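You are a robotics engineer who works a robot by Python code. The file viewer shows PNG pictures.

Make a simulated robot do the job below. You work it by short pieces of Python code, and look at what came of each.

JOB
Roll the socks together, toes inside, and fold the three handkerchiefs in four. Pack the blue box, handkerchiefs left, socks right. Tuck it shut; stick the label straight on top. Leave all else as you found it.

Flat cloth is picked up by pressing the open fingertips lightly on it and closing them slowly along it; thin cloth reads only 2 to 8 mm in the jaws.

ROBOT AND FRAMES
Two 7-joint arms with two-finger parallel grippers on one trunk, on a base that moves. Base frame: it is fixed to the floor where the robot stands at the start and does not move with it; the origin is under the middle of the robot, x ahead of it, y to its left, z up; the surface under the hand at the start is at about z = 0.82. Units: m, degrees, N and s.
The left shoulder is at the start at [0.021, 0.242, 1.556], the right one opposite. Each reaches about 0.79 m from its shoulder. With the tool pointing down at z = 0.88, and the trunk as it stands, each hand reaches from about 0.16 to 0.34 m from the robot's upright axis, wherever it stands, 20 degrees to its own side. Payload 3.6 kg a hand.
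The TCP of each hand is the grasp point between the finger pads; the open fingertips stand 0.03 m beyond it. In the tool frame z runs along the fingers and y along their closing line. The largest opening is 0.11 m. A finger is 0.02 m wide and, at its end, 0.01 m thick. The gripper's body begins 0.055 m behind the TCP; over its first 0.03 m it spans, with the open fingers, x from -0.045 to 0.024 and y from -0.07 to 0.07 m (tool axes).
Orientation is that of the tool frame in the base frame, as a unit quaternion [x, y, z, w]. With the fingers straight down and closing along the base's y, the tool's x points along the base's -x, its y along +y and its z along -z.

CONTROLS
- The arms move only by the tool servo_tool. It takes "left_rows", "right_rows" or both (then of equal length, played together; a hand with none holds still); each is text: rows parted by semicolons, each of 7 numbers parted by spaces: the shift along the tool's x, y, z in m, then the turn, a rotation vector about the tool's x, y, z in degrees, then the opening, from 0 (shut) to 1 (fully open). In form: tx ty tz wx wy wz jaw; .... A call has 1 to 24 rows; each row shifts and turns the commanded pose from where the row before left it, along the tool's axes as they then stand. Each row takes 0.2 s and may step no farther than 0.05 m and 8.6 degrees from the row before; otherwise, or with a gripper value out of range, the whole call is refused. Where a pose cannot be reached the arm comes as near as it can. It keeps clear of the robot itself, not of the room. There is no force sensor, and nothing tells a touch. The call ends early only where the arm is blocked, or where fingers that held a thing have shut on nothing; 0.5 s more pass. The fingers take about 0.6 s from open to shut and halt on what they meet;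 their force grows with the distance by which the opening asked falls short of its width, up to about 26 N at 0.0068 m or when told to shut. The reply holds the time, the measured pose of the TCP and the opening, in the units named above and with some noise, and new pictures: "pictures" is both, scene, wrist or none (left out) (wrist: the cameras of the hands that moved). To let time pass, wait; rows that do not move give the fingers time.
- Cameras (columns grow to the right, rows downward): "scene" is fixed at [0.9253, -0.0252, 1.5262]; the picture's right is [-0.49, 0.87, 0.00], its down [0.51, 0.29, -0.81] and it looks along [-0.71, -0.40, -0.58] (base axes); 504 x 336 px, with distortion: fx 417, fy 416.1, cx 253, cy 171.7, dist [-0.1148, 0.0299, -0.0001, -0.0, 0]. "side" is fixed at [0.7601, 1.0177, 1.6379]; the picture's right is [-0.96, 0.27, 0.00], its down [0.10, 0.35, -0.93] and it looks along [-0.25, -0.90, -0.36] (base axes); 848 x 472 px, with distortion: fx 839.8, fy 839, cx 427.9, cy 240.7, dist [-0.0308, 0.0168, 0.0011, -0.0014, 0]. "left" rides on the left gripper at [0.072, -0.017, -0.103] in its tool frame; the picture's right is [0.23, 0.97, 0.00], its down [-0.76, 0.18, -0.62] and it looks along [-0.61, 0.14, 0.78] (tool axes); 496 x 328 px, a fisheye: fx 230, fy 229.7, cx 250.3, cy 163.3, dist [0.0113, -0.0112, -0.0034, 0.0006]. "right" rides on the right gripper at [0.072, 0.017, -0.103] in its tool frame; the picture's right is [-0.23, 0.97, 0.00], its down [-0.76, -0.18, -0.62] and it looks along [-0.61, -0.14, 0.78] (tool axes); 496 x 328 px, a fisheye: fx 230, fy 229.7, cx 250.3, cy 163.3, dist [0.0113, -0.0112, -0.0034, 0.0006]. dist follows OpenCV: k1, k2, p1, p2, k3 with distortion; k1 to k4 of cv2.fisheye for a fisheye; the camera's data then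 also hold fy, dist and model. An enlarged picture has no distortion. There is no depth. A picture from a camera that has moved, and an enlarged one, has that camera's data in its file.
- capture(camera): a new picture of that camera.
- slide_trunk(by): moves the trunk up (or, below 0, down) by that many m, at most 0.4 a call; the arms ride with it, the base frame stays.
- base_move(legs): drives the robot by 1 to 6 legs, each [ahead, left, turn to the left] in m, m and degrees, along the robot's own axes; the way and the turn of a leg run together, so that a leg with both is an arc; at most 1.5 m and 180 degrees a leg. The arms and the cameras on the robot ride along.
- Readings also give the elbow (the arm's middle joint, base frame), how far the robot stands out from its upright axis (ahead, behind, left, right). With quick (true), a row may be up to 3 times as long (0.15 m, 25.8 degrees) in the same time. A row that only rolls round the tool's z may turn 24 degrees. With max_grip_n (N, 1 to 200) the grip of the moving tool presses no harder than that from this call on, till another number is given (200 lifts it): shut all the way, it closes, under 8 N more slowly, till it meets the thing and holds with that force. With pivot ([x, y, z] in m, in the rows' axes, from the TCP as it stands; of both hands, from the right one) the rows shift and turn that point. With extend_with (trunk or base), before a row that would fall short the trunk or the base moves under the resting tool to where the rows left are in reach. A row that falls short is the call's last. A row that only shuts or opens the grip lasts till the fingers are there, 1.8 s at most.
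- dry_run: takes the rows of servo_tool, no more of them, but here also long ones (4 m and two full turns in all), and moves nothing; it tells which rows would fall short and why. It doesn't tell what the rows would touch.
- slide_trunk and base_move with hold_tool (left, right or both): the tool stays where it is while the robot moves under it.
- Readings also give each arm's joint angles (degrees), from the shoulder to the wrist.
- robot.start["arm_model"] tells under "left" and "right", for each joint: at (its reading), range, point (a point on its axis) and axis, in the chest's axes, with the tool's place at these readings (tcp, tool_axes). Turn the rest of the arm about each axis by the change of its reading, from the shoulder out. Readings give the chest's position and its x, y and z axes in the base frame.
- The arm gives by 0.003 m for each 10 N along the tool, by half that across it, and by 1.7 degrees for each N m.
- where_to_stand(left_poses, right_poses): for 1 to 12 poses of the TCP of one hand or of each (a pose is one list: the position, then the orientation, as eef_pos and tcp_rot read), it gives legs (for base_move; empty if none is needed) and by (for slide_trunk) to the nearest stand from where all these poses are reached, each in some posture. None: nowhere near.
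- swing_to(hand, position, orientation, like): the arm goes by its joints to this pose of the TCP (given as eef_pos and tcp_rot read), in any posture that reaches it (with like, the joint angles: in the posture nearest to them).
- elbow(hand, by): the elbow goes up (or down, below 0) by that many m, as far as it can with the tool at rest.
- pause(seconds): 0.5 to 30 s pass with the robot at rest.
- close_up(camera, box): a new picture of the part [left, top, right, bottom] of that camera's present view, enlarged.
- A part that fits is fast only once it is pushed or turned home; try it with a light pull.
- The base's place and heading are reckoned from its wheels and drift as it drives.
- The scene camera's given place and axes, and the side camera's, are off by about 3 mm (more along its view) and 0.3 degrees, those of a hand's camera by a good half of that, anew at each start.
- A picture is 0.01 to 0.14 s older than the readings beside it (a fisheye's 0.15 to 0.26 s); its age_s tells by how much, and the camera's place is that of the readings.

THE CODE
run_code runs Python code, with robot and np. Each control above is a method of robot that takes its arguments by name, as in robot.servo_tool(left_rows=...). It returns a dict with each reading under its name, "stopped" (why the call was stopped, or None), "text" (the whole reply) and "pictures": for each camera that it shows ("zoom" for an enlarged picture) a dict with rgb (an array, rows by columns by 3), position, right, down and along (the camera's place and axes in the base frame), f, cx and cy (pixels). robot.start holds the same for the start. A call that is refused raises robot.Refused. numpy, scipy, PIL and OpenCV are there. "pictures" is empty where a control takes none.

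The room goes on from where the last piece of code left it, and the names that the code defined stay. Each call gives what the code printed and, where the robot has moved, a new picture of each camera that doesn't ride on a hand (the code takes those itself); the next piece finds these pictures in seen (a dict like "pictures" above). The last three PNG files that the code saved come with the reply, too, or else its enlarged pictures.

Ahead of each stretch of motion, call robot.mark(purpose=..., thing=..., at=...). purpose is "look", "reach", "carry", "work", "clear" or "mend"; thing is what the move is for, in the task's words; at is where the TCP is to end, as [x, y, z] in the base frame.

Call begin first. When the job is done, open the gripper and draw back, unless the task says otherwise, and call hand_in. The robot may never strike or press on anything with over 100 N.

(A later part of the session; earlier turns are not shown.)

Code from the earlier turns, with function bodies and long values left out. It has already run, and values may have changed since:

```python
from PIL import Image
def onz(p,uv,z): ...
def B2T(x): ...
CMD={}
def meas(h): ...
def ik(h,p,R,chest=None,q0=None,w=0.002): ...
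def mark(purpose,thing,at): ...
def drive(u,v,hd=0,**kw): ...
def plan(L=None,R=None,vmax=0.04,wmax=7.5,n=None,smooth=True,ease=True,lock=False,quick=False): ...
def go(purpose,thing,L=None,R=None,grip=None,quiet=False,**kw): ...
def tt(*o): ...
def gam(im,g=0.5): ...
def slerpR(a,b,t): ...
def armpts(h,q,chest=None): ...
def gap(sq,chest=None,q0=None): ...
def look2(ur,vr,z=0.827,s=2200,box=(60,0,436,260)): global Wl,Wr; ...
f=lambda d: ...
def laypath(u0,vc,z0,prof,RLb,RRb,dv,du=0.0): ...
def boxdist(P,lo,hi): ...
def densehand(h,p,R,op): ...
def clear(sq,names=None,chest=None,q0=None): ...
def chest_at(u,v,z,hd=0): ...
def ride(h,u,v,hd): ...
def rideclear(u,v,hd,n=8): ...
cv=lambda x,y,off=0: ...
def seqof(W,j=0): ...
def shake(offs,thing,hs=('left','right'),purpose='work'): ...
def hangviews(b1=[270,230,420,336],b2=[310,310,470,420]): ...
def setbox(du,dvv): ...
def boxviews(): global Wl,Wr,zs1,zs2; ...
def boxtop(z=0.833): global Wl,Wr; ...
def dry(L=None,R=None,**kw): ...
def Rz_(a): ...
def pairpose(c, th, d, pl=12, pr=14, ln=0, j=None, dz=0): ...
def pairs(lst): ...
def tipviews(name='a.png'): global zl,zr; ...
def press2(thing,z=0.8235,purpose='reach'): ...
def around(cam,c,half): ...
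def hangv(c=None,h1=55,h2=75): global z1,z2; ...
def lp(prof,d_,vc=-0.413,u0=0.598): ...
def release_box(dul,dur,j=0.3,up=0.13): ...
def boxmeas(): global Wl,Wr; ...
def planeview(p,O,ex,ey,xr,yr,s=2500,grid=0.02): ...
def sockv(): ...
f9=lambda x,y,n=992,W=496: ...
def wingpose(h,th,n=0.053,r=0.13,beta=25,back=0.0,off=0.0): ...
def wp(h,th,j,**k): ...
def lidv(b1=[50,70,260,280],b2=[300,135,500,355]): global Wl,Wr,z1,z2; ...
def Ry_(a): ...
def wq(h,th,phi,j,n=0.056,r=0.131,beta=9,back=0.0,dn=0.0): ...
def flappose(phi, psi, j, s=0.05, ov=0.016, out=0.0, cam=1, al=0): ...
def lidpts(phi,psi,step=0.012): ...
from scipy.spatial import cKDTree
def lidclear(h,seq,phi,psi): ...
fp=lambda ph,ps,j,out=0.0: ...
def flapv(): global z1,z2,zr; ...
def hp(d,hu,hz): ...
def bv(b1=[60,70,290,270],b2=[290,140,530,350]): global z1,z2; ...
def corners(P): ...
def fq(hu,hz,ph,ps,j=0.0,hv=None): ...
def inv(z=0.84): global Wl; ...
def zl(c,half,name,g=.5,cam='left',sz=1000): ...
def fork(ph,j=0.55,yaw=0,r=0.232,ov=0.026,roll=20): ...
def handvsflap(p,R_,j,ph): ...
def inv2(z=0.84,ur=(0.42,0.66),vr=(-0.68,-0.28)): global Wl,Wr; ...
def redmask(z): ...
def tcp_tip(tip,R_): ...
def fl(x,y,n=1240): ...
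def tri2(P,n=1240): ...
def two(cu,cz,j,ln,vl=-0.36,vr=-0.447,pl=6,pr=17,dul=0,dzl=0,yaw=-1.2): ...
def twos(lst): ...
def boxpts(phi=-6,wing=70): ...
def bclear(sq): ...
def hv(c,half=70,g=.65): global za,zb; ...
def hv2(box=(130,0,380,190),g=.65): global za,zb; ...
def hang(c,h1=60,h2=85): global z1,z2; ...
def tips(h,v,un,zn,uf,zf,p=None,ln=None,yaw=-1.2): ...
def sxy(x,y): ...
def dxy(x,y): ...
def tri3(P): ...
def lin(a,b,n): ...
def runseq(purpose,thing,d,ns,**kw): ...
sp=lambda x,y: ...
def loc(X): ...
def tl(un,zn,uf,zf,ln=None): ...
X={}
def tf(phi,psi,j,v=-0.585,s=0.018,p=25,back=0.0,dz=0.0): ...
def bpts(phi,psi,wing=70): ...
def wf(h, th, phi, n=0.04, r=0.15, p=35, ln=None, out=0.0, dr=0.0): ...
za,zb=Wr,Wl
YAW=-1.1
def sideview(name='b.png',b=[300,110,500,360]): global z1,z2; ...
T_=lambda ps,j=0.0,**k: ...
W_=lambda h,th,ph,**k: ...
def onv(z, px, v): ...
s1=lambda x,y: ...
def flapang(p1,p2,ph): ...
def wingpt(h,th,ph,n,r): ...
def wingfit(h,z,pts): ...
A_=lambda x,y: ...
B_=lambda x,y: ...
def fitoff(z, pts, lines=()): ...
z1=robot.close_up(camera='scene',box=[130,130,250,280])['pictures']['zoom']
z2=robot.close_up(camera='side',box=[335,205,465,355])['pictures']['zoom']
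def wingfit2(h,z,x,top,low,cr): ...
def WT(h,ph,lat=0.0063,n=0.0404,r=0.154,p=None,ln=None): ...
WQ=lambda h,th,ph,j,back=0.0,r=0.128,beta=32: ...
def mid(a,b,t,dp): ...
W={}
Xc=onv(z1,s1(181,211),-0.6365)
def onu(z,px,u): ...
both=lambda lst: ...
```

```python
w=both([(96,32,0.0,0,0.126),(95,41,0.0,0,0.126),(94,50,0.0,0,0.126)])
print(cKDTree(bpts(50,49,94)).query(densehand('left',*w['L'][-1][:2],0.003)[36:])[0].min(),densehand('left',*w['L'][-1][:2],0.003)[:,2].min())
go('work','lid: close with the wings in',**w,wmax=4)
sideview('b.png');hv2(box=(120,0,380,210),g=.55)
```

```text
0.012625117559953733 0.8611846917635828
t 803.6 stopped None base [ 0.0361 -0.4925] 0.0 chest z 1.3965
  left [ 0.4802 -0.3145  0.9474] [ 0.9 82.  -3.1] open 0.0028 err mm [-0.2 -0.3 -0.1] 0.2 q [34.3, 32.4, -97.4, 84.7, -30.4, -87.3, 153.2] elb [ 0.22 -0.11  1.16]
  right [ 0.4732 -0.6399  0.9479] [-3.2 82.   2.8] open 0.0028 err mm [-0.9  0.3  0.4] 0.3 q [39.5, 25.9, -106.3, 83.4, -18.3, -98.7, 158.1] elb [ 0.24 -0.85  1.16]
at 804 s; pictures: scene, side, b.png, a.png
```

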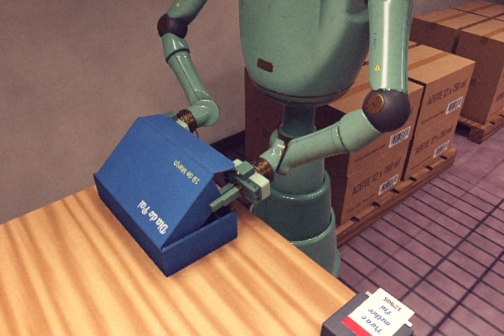

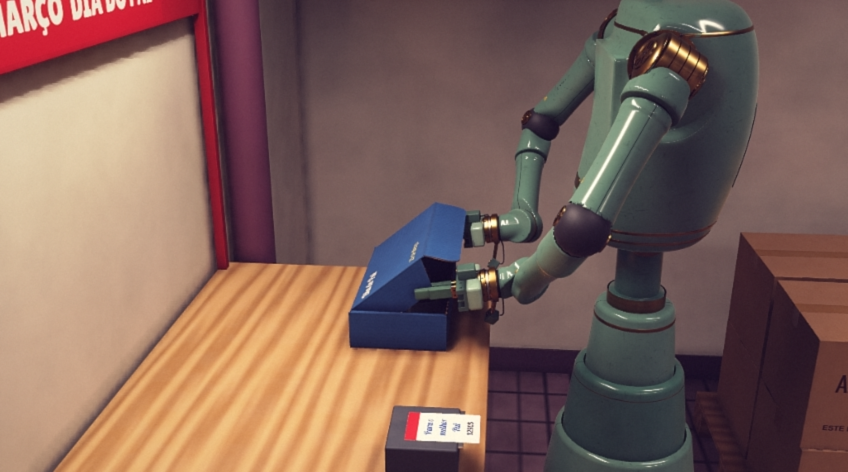

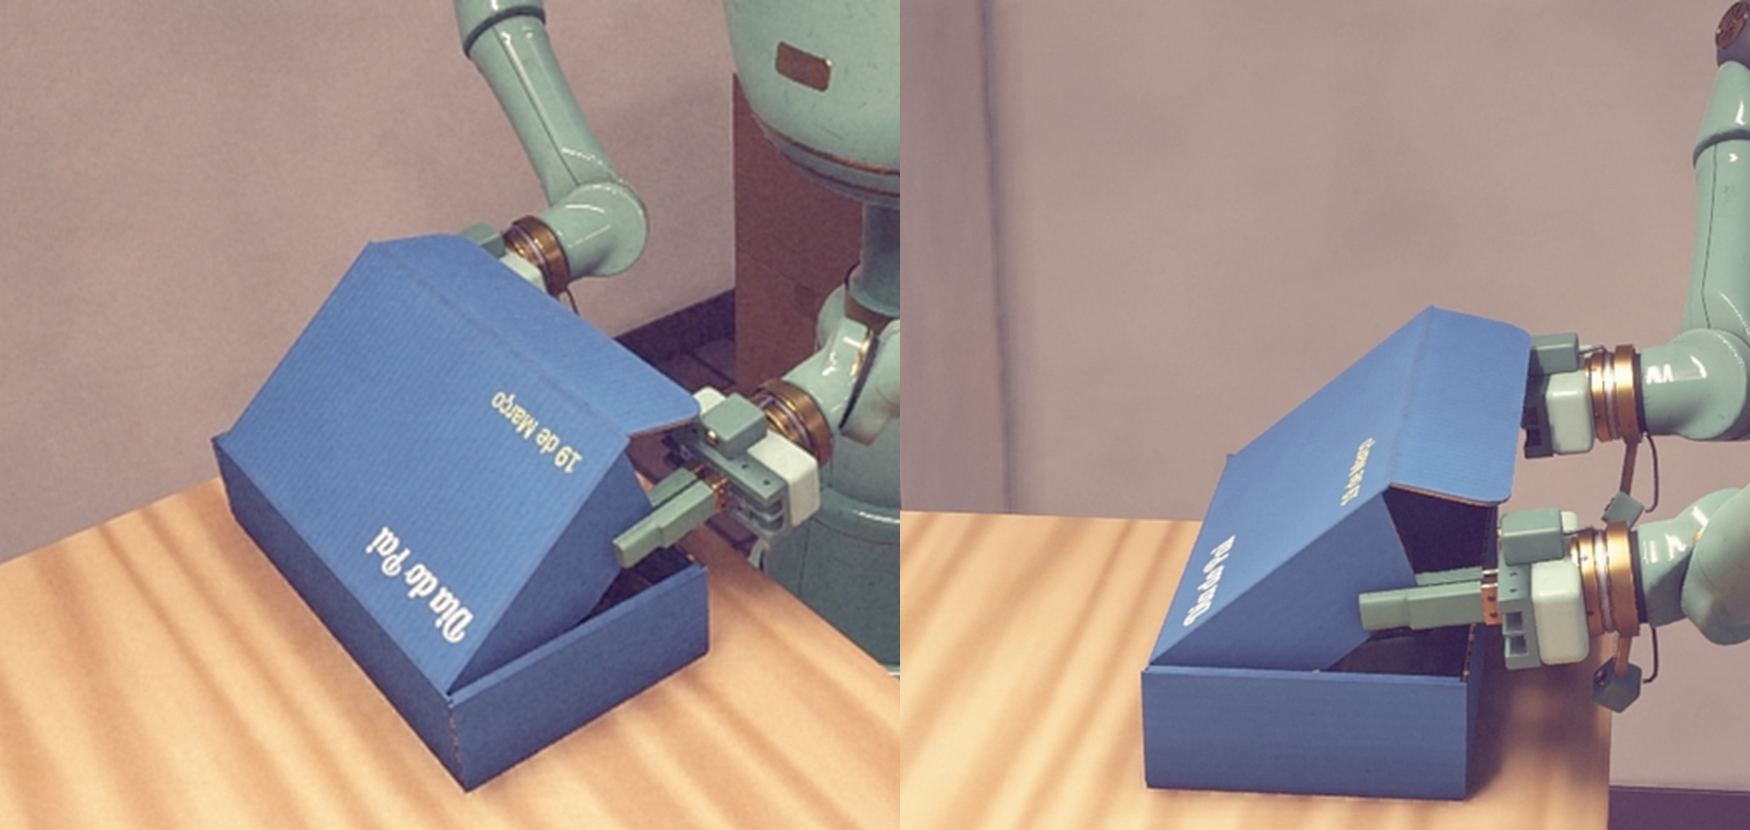

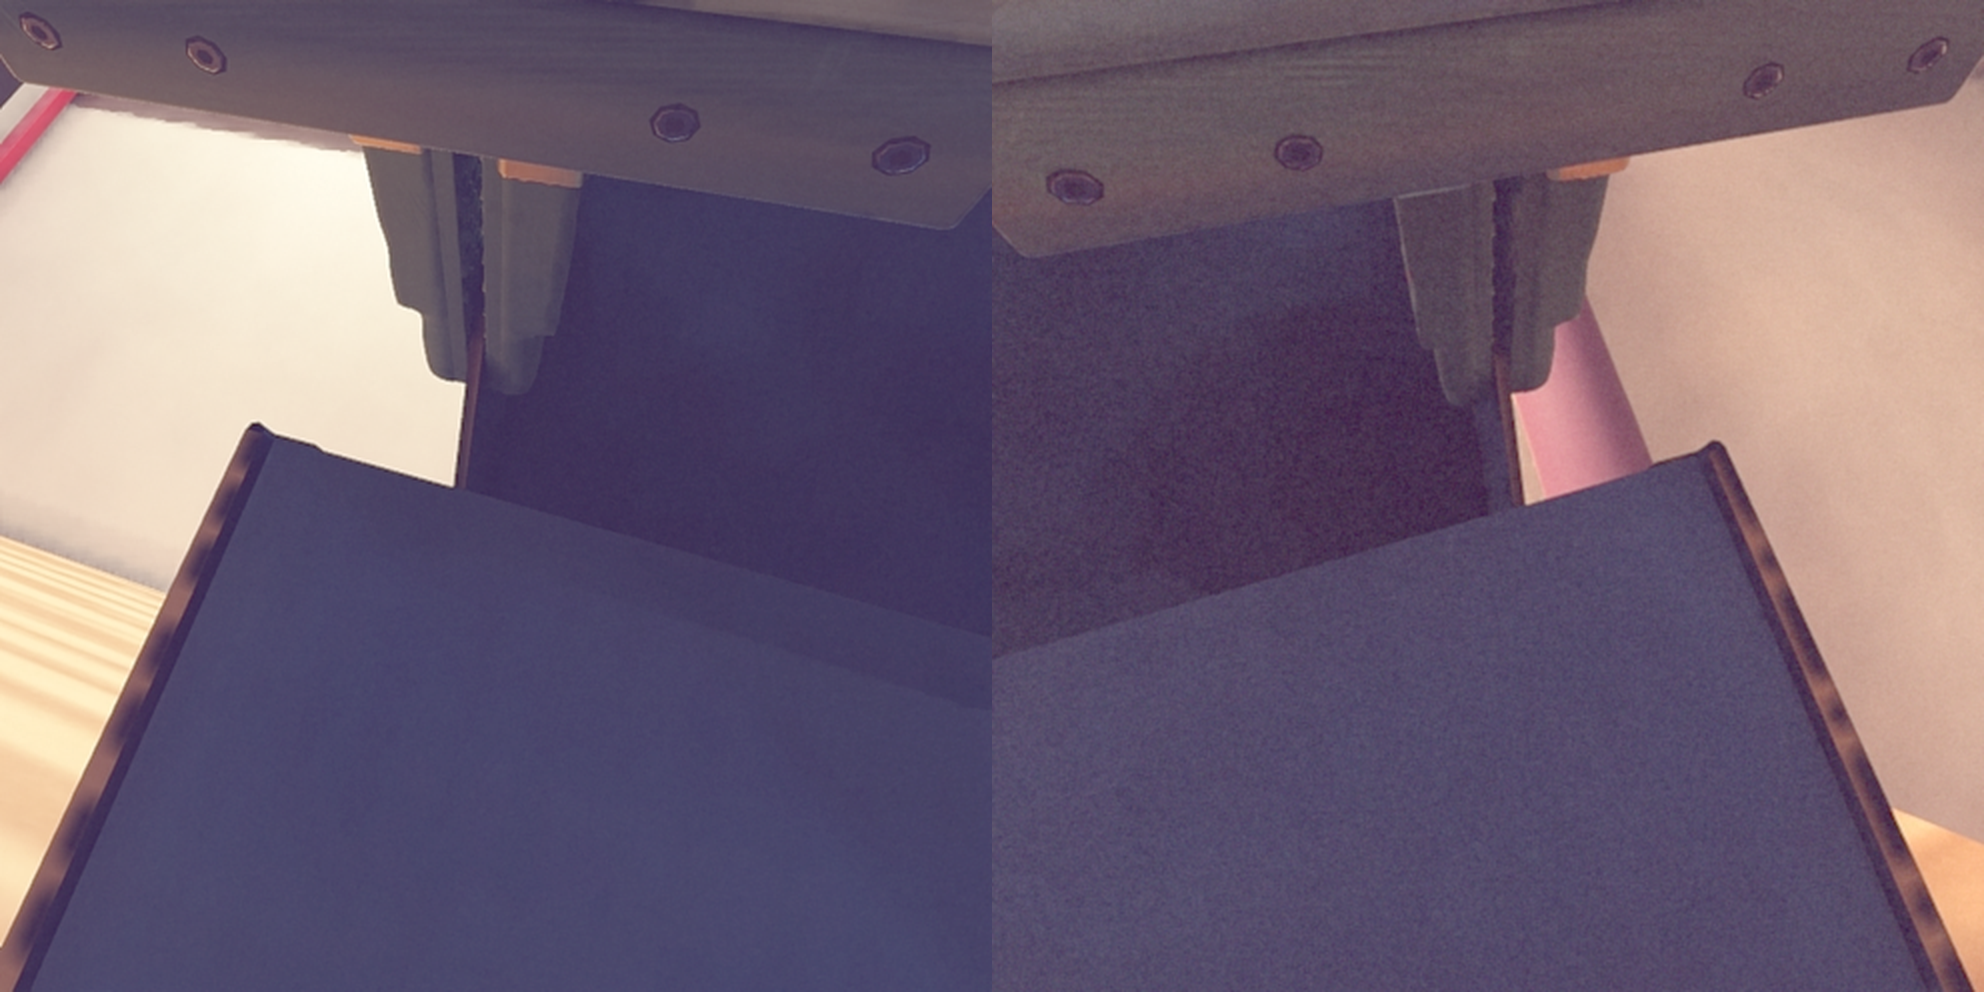

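```python
def two_views(b1=[85,110,275,285],b2=[340,195,490,355]):
    global z1,z2
    z1=robot.close_up(camera='scene',box=b1)['pictures']['zoom'];z2=robot.close_up(camera='side',box=b2)['pictures']['zoom']
    Image.fromarray(gam(z1['rgb'],.6)).resize((z1['rgb'].shape[1]*3,z1['rgb'].shape[0]*3),Image.LANCZOS).save('a.png')
    Image.fromarray(gam(z2['rgb'],.55)).resize((z2['rgb'].shape[1]*2,z2['rgb'].shape[0]*2),Image.LANCZOS).save('b.png')
def tri_f(P):
    for k,(a,b) in P.items():
        X[k],e=tt((z1,(np.array(a)+.5)/3-.5),(z2,(np.array(b)+.5)/2-.5));print(k,np.round(X[k],4),e)
two_views()
```

```text
at 804 s; pictures: a.png, b.png
```

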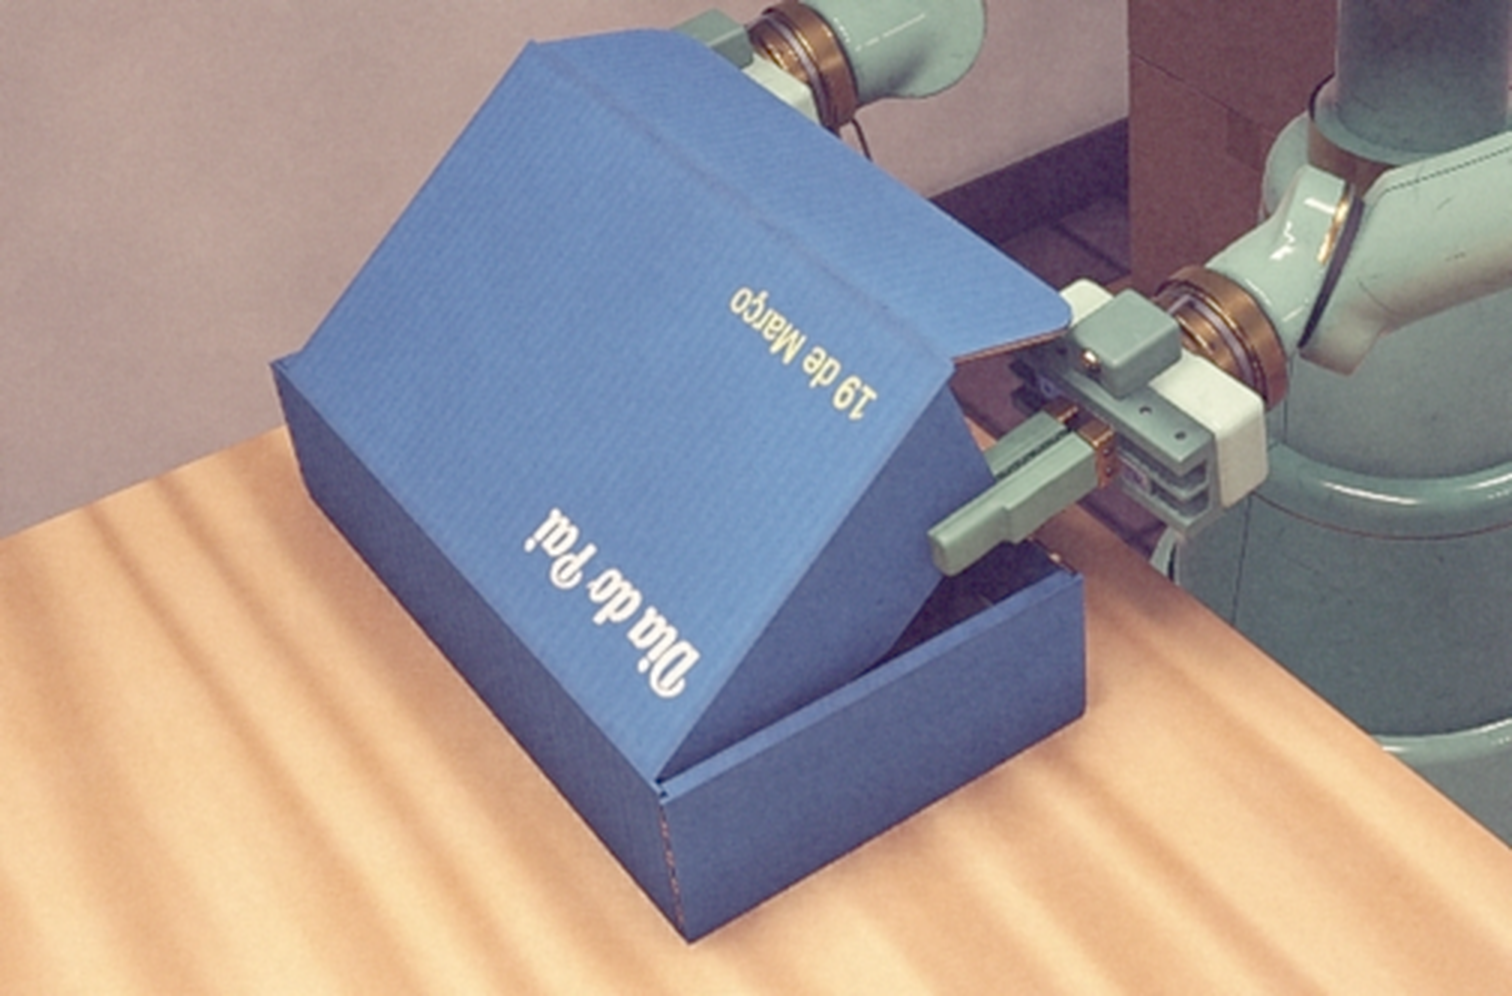

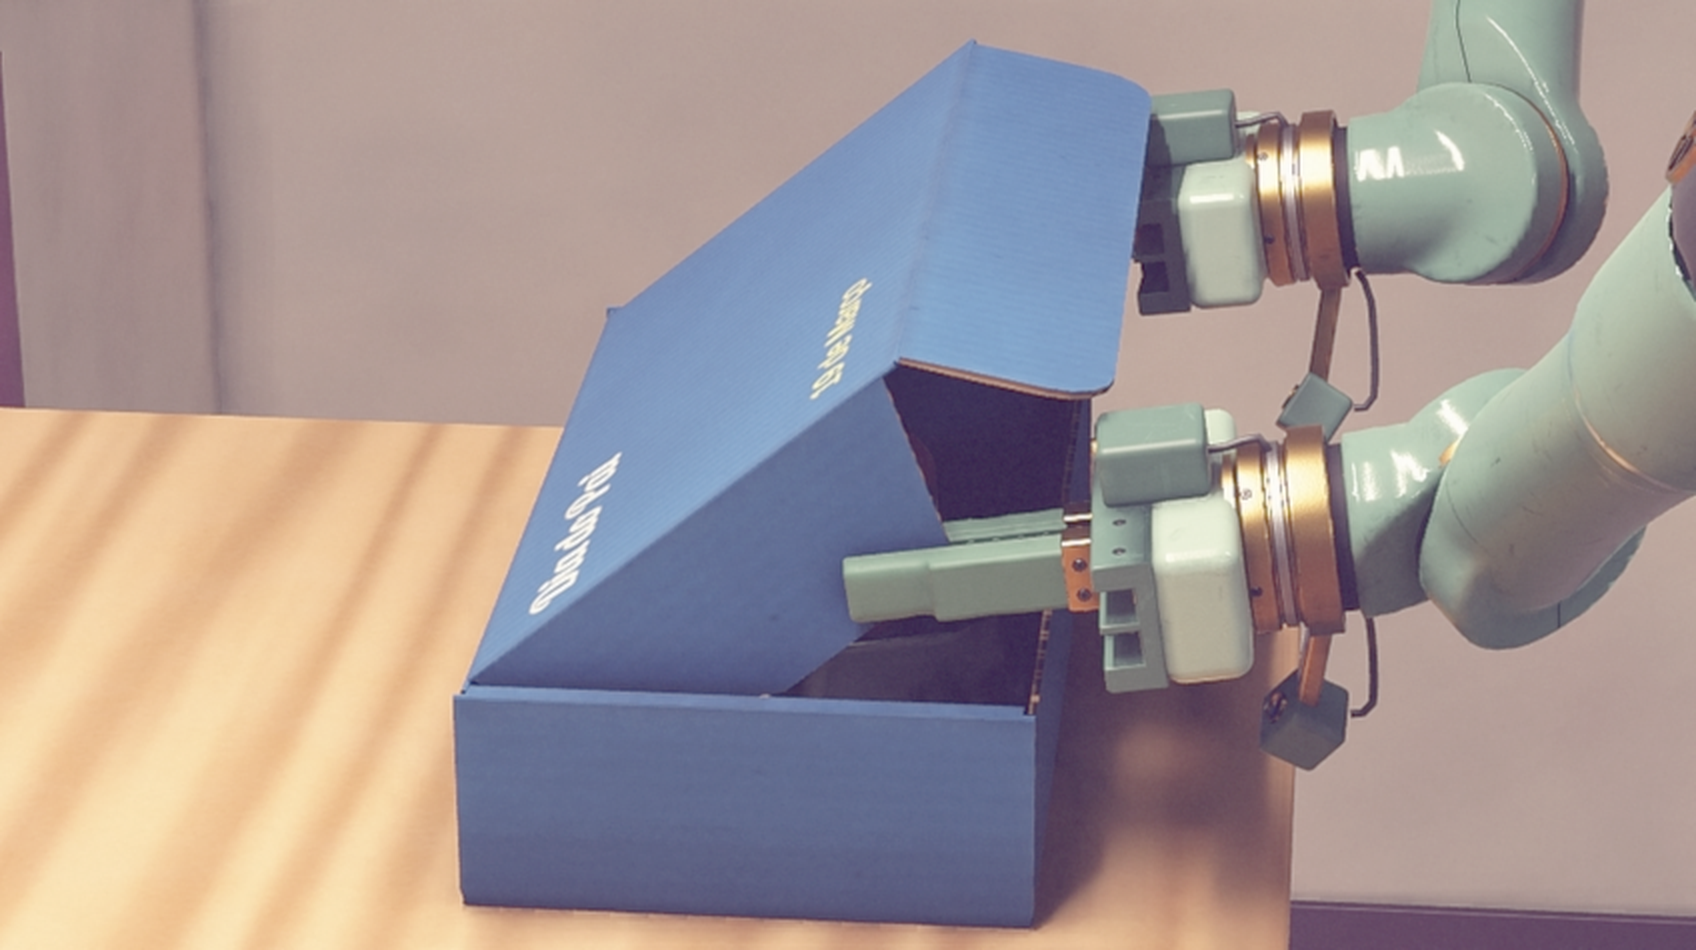

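```python
tri_f({'creaseL':((952,364),(896,364)),'creaseR':((531,41),(973,40)),'hingeL':((657,777),(470,681)),'BR':((271,361),(609,310)),'BL':((665,803),(454,697)),'FL':((1082,575),(1034,716)),'BLb':((690,943),(464,904)),'FLb':((1085,712),(1032,926)),'flapL':((1045,334),(1060,392)),'tipTop':((936,538),(845,567)),'tipBot':((947,574),(852,620))})
p,R_=meas('left');print('told',[(p+R_@[x,0.0014+0.008,0.03]).round(4) for x in(-0.009,0.009)])
d=X['creaseL']-X['hingeL'];print(np.linalg.norm(d),np.degrees(np.arctan2(-d[0],d[2])));d=X['flapL']-X['creaseL'];print(np.linalg.norm(d),np.degrees(np.arctan2(-d[0],d[2])))
# flap's free edge: scene line and side line -> common point
for pb in[(1114,370),(1130,250),(1148,110)]:
    best=min((tt((z1,(np.array([700,42])*(1-t)+np.array([1055,291])*t+.5)/3-.5),(z2,(np.array(pb)+.5)/2-.5)) for t in np.linspace(-0.1,1.1,121)),key=lambda r:r[1][0]);print(best[0].round(4),best[1])
```

```text
creaseL [ 0.4883 -0.2914  1.0195] [0.0, 0.0]
creaseR [ 0.4854 -0.627   1.0187] [0.0006, 0.0006]
hingeL [ 0.6329 -0.2888  0.9003] [0.0001, 0.0001]
BR [ 0.6331 -0.6418  0.8958] [0.0, 0.0]
BL [ 0.6367 -0.2765  0.8998] [0.0006, 0.0006]
FL [ 0.4417 -0.2761  0.8999] [0.0008, 0.0008]
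BLb [ 0.6362 -0.2782  0.8205] [0.0006, 0.0006]
FLb [ 0.4417 -0.2771  0.8206] [0.0004, 0.0004]
flapL [ 0.4358 -0.3028  1.0049] [0.0016, 0.0016]
tipTop [ 0.5052 -0.2852  0.9483] [0.0004, 0.0004]
tipBot [ 0.5028 -0.2831  0.93  ] [0.0004, 0.0004]
told [array([ 0.511 , -0.3042,  0.9516]), array([ 0.5085, -0.3052,  0.9338])]
0.1873778901177496 50.48908303593493
0.055739292198854616 105.49760087699153
[ 0.4179 -0.3217  1.007 ] [0.0001, 0.0001]
[ 0.4168 -0.4352  1.0065] [0.0001, 0.0001]
[ 0.4153 -0.59    1.0054] [0.0003, 0.0003]
at 804 s; pictures: none, as the robot has not moved
```

```python
HB=dict(u=0.639,z=0.903)
VG={'left':-0.405,'right':-0.555}
def CG(h,ph,ps,a=0.052,r=0.044,up=0.0,dn=0.0,sq=0.0):
    v=VG[h];H=np.array([HB['u']+(v+0.31)*0.019,HB['z']]);f,d=np.radians(ph),np.radians(ph+ps)
    C=H+0.1875*np.array([-np.sin(f),np.cos(f)]);A=C+a*np.array([np.sin(f),-np.cos(f)]);B=C+r*np.array([-np.sin(d),np.cos(d)])
    B=B+dn*np.array([np.cos(d),np.sin(d)])
    p,R_,j=tips(h,v,B[0],B[1],A[0],A[1],p=5,yaw=YAW)
    return p-up*R_[:,2],R_,j-sq/0.11
def leave(h):
    s=1 if h=='left' else -1
    a=WQ(h,93,50,0.2,0.05,0.126);b=CG(h,50,50,up=0.022);v0=a[0][1]
    return [a,(np.array([0.415,v0+s*0.045,1.015]),slerpR(a[1],b[1],0.2),0.3),(np.array([0.425,v0+s*0.035,1.09]),slerpR(a[1],b[1],0.52),0.6),(np.array([0.47,b[0][1]+s*0.025,1.10]),slerpR(a[1],b[1],0.88),b[2]),b]
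BT=cKDTree(bpts(50,50,90));wl=leave('left');sq=plan(L=wl,vmax=0.035,wmax=8);bclear(sq);gap(sq);dry(L=wl,vmax=0.035,wmax=8)
for h in VG:
    q=np.array([70,20,-105,80,100,-70,-10.])
    for a in[(50,50),(63,50),(63,105),(72,105)]:
        w=CG(h,*a);q,e,el=ik(h,*w[:2],None,q);print(h,a,w[0].round(3),round(w[2],2),q.round(),round(e,4),armpts(h,q)[0][9].round(3))
```

```text
left [0.007 0.01  0.026 0.033 0.017 0.006 0.007 0.009 0.023 0.037 0.048 0.053 0.057 0.05  0.044 0.043 0.044 0.045 0.033 0.026]
gaps arm-arm, arm-hand, hand-hand [0.212 0.197 0.169] [ 0  2 19]
every row is in reach
left (50, 50) [ 0.501 -0.403  1.032] 0.79 [  77.   15. -103.   64.  129.  -93.  -16.] 0.0002 [ 0.557 -0.387  1.213]
left (63, 50) [ 0.475 -0.402  0.998] 0.79 [  76.   22. -107.   82.  105.  -75.   -7.] 0.0 [ 0.49  -0.386  1.187]
left (63, 105) [ 0.479 -0.402  0.984] 0.53 [  74.   26. -111.   97.   65.  -67.   16.] 0.0001 [ 0.417 -0.384  1.163]
left (72, 105) [ 0.468 -0.402  0.958] 0.53 [  68.   26. -113.   99.   47.  -69.   27.] 0.0 [ 0.379 -0.384  1.125]
right (50, 50) [ 0.498 -0.558  1.032] 0.79 [  77.   12. -102.   62.  129.  -92.  -13.] 0.0002 [ 0.553 -0.576  1.213]
right (63, 50) [ 0.472 -0.558  0.998] 0.79 [  76.   18. -107.   80.  106.  -75.   -3.] 0.0 [ 0.486 -0.575  1.187]
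right (63, 105) [ 0.476 -0.557  0.984] 0.53 [  75.   21. -113.   95.   67.  -68.   22.] 0.0001 [ 0.413 -0.573  1.163]
right (72, 105) [ 0.465 -0.557  0.958] 0.53 [  70.   20. -115.   97.   49.  -71.   34.] 0.0 [ 0.375 -0.572  1.125]
at 804 s; pictures: scene, side
```

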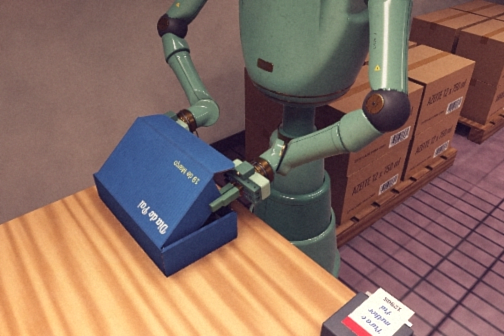

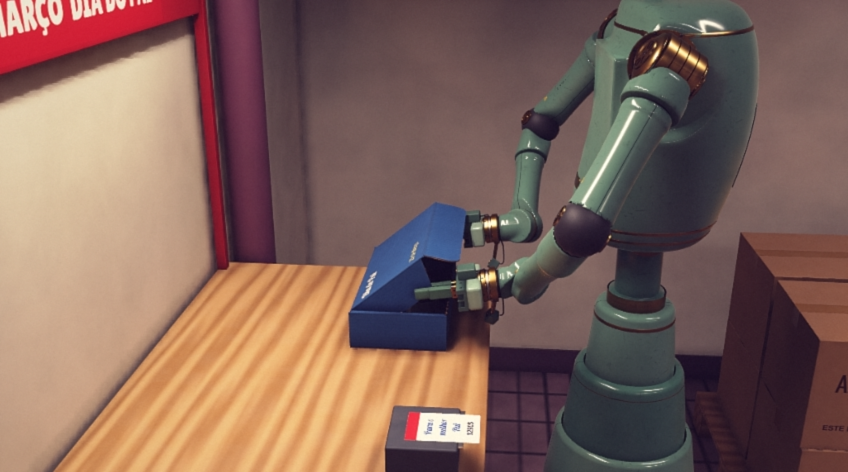

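```python
def leave(h):
    s=1 if h=='left' else -1
    a=WQ(h,93,50,0.18,0.052,0.126);b=CG(h,50,50,up=0.022);v0=a[0][1]
    return [a,(np.array([0.415,v0+s*0.062,1.01]),slerpR(a[1],b[1],0.2),0.25),(np.array([0.425,v0+s*0.045,1.09]),slerpR(a[1],b[1],0.52),0.55),(np.array([0.47,b[0][1]+s*0.025,1.10]),slerpR(a[1],b[1],0.88),b[2]),b]
wl=leave('left');bclear(plan(L=wl,vmax=0.035,wmax=8))
go('clear','left wing',L=[WQ('left',92,50,0.14,0,0.126)],n=2,grip=200,quiet=True)
go('reach','lid: corner between lid and flap',L=wl,vmax=0.035,wmax=8)
sideview('b.png');zl((0.49,-0.39,1.02),110,'a.png',g=.6,cam='left');
```

```text
left [0.007 0.01  0.026 0.033 0.021 0.023 0.022 0.023 0.028 0.038 0.048 0.053 0.056 0.052 0.044 0.043 0.044 0.045 0.033 0.026]
t 808.8 stopped None base [ 0.036  -0.4926] 0.0 chest z 1.3953
  left [ 0.5072 -0.401   1.0536] [-164.7   17.9  -74.3] open 0.0873 err mm [ 0.  -0.2  0.3] 0.0 q [87.4, 13.4, -117.0, 64.5, 140.8, -85.0, -22.4] elb [ 0.37 -0.21  1.36]
  right [ 0.4736 -0.6397  0.948 ] [-3.2 82.   2.8] open 0.0028 err mm [-0.5  0.5  0.5] 0.3 q [39.6, 26.0, -106.2, 83.6, -18.2, -98.6, 157.9] elb [ 0.24 -0.85  1.16]
at 809 s; pictures: scene, side, b.png, a.png
```

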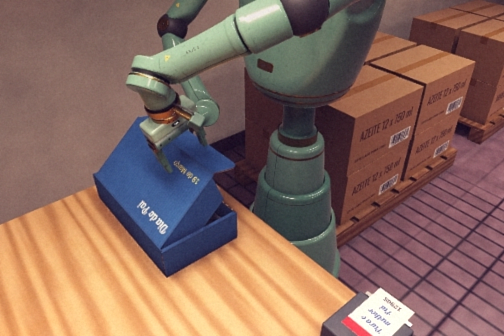

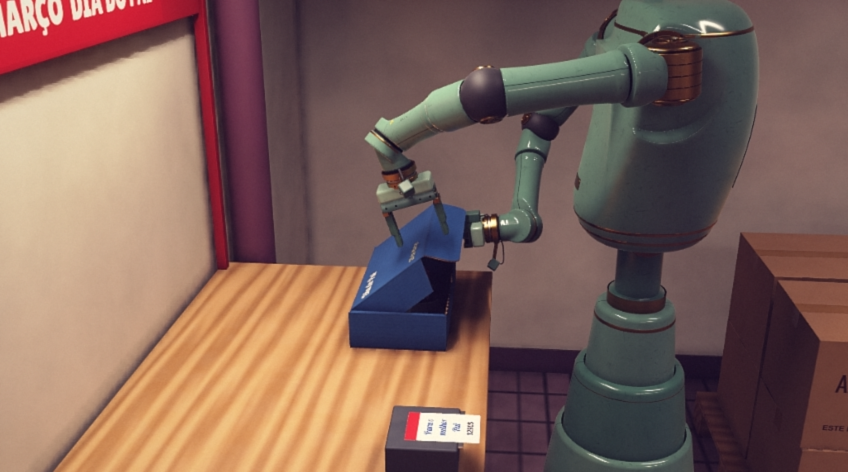

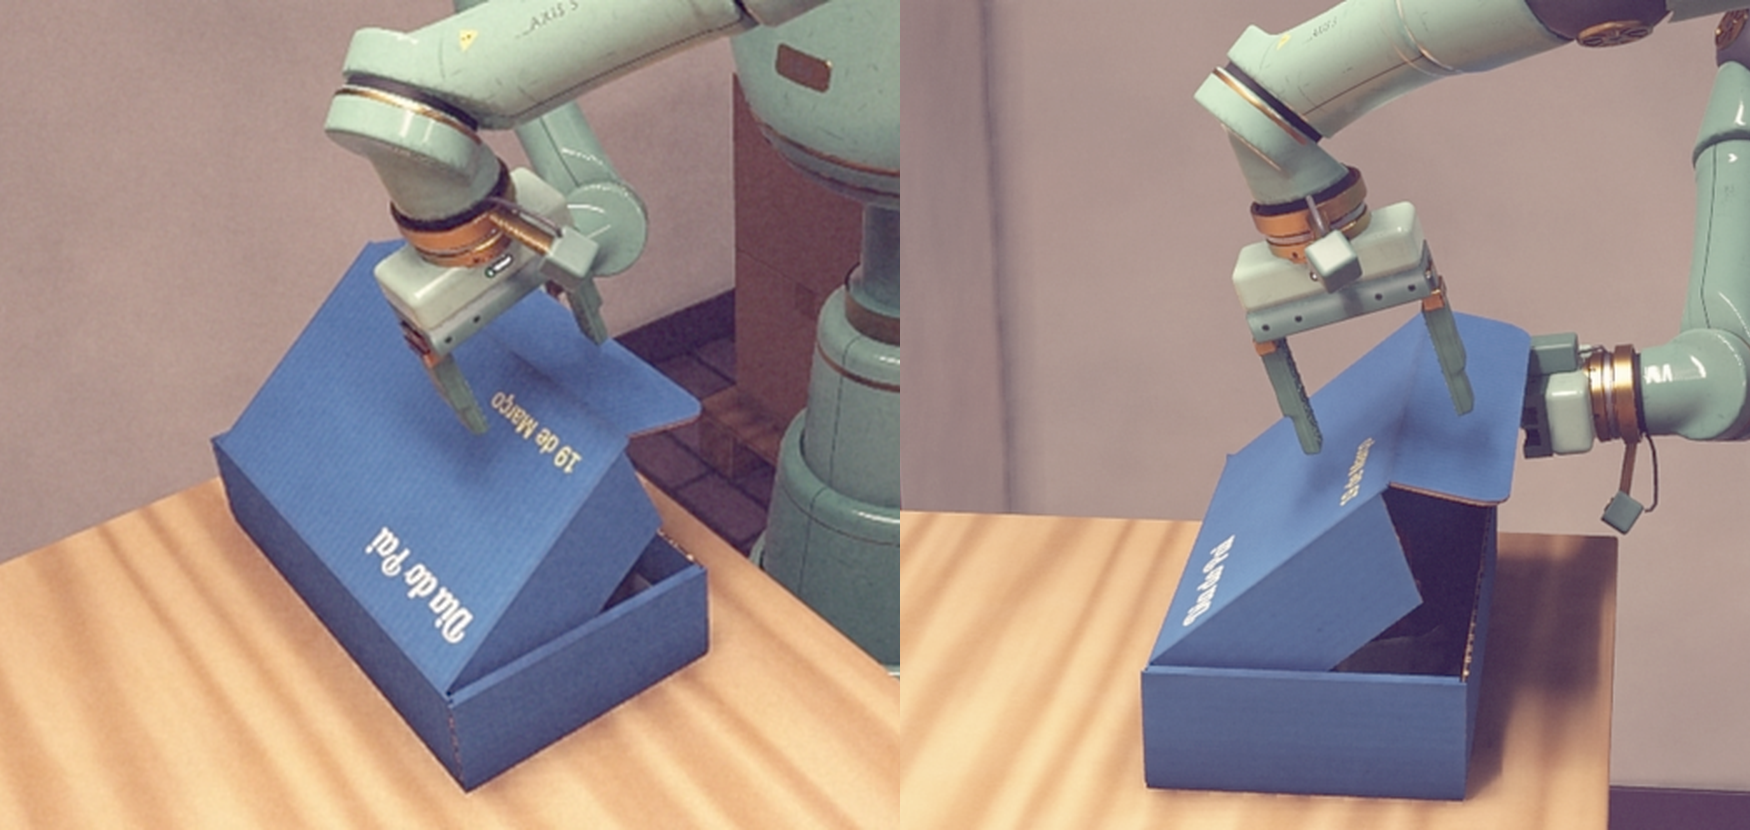

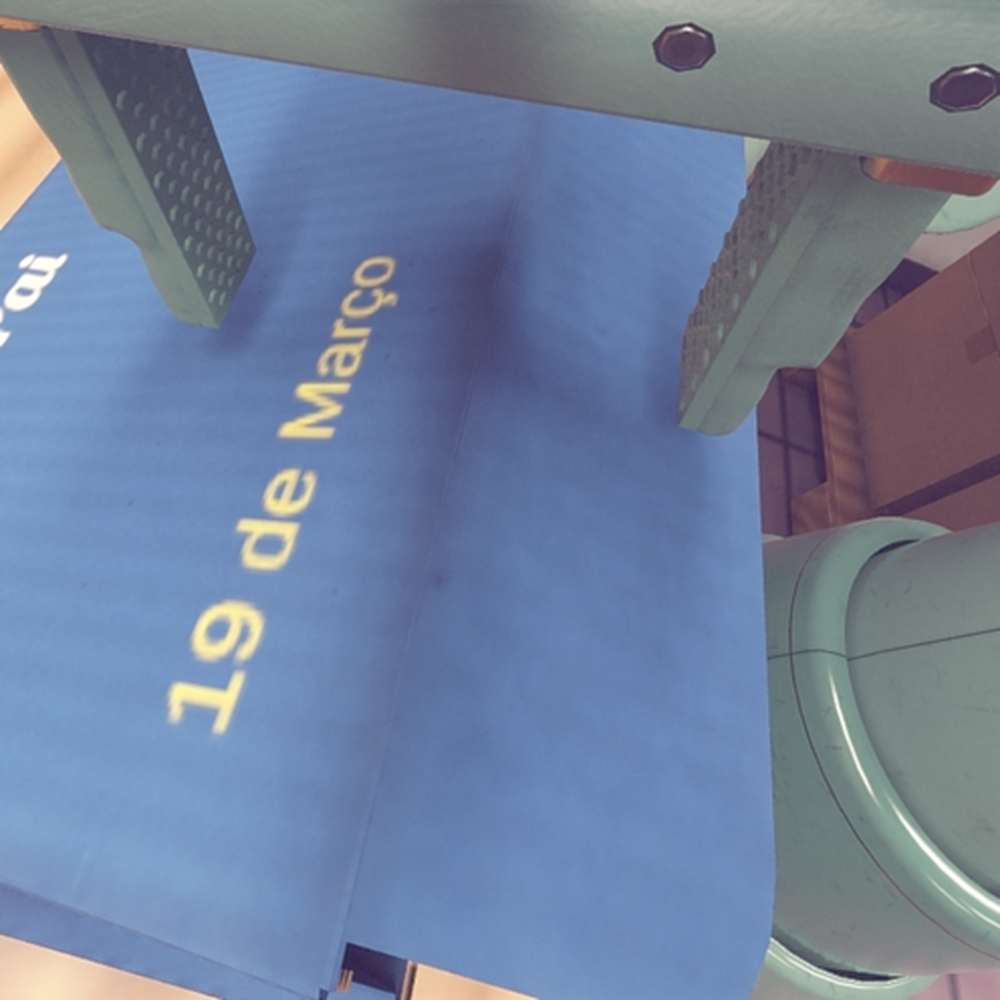

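```python
zL=zl((0.49,-0.39,1.02),110,None,cam='left')
for z in(1.023,1.028): print(z,[B2T(onz(zL,fl(*p,1000),z)).round(4) for p in[(510,220),(470,380),(345,940)]],'flap edge',B2T(onz(zL,fl(765,600,1000),z-0.013)).round(4))
p,R_=meas('left');t=[p+R_@[0.01,y,0.03] for y in(0.0436,-0.0436)];print('told',np.round(t,4),'seen',B2T(onz(zL,fl(219,327,1000),t[0][2])).round(4),B2T(onz(zL,fl(680,428,1000),t[1][2])).round(4))
print('model C',HB['u']+(-0.405+0.31)*0.019-0.1875*np.sin(np.radians(50)),0.903+0.1875*np.cos(np.radians(50)))
```

```text
1.023 [array([ 0.4943, -0.4397,  1.023 ]), array([ 0.495 , -0.3969,  1.023 ]), array([ 0.4945, -0.3174,  1.023 ])] flap edge [ 0.4243 -0.3809  1.01  ]
1.028 [array([ 0.4954, -0.435 ,  1.028 ]), array([ 0.4961, -0.3939,  1.028 ]), array([ 0.4956, -0.3175,  1.028 ])] flap edge [ 0.4278 -0.3787  1.015 ]
told [[ 0.5399 -0.3943  1.0113]
 [ 0.4566 -0.3926  1.0371]] seen [ 0.5435 -0.3959  1.0113] [ 0.4587 -0.3939  1.0371]
model C 0.49356166691519165 1.0235226768162262
at 809 s; pictures: 1686_zoom.png
```

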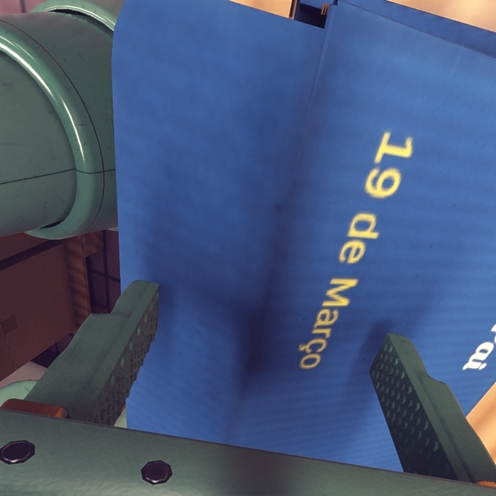

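```python
go('reach','lid: corner between lid and flap',L=[CG('left',50,50,up=0.0)],n=3,quiet=True)
go('clear','right wing',R=[WQ('right',92,50,0.14,0,0.126)],n=2,grip=200,quiet=True)
wr=leave('right');sq=plan(R=wr,vmax=0.035,wmax=8);bclear(sq);gap(sq)
sideview('c.png')
go('reach','lid: corner between lid and flap',R=wr+[CG('right',50,50,up=0.002)],vmax=0.035,wmax=8)
sideview('b.png');hv2(box=(100,0,400,220),g=.6)
```

```text
right [0.012 0.016 0.026 0.03  0.019 0.023 0.022 0.022 0.026 0.036 0.045 0.05  0.053 0.052 0.044 0.044 0.046 0.047 0.034 0.026]
gaps arm-arm, arm-hand, hand-hand [0.081 0.083 0.078] [19 19 19]
t 815.5 stopped None base [ 0.036  -0.4926] 0.0 chest z 1.3954
  left [ 0.5009 -0.4029  1.0329] [-164.1   17.8  -73.8] open 0.0874 err mm [ 0.2 -0.3  0.5] 0.3 q [85.4, 13.0, -117.8, 64.3, 138.7, -82.2, -23.0] elb [ 0.37 -0.21  1.35]
  right [ 0.4978 -0.5573  1.0347] [162.6  18.   74.7] open 0.0868 err mm [-0.5  0.6  0.4] 0.2 q [84.7, 9.4, -116.5, 62.2, 139.0, -82.8, -19.0] elb [ 0.37 -0.76  1.35]
at 815 s; pictures: scene, side, c.png, b.png, a.png
```

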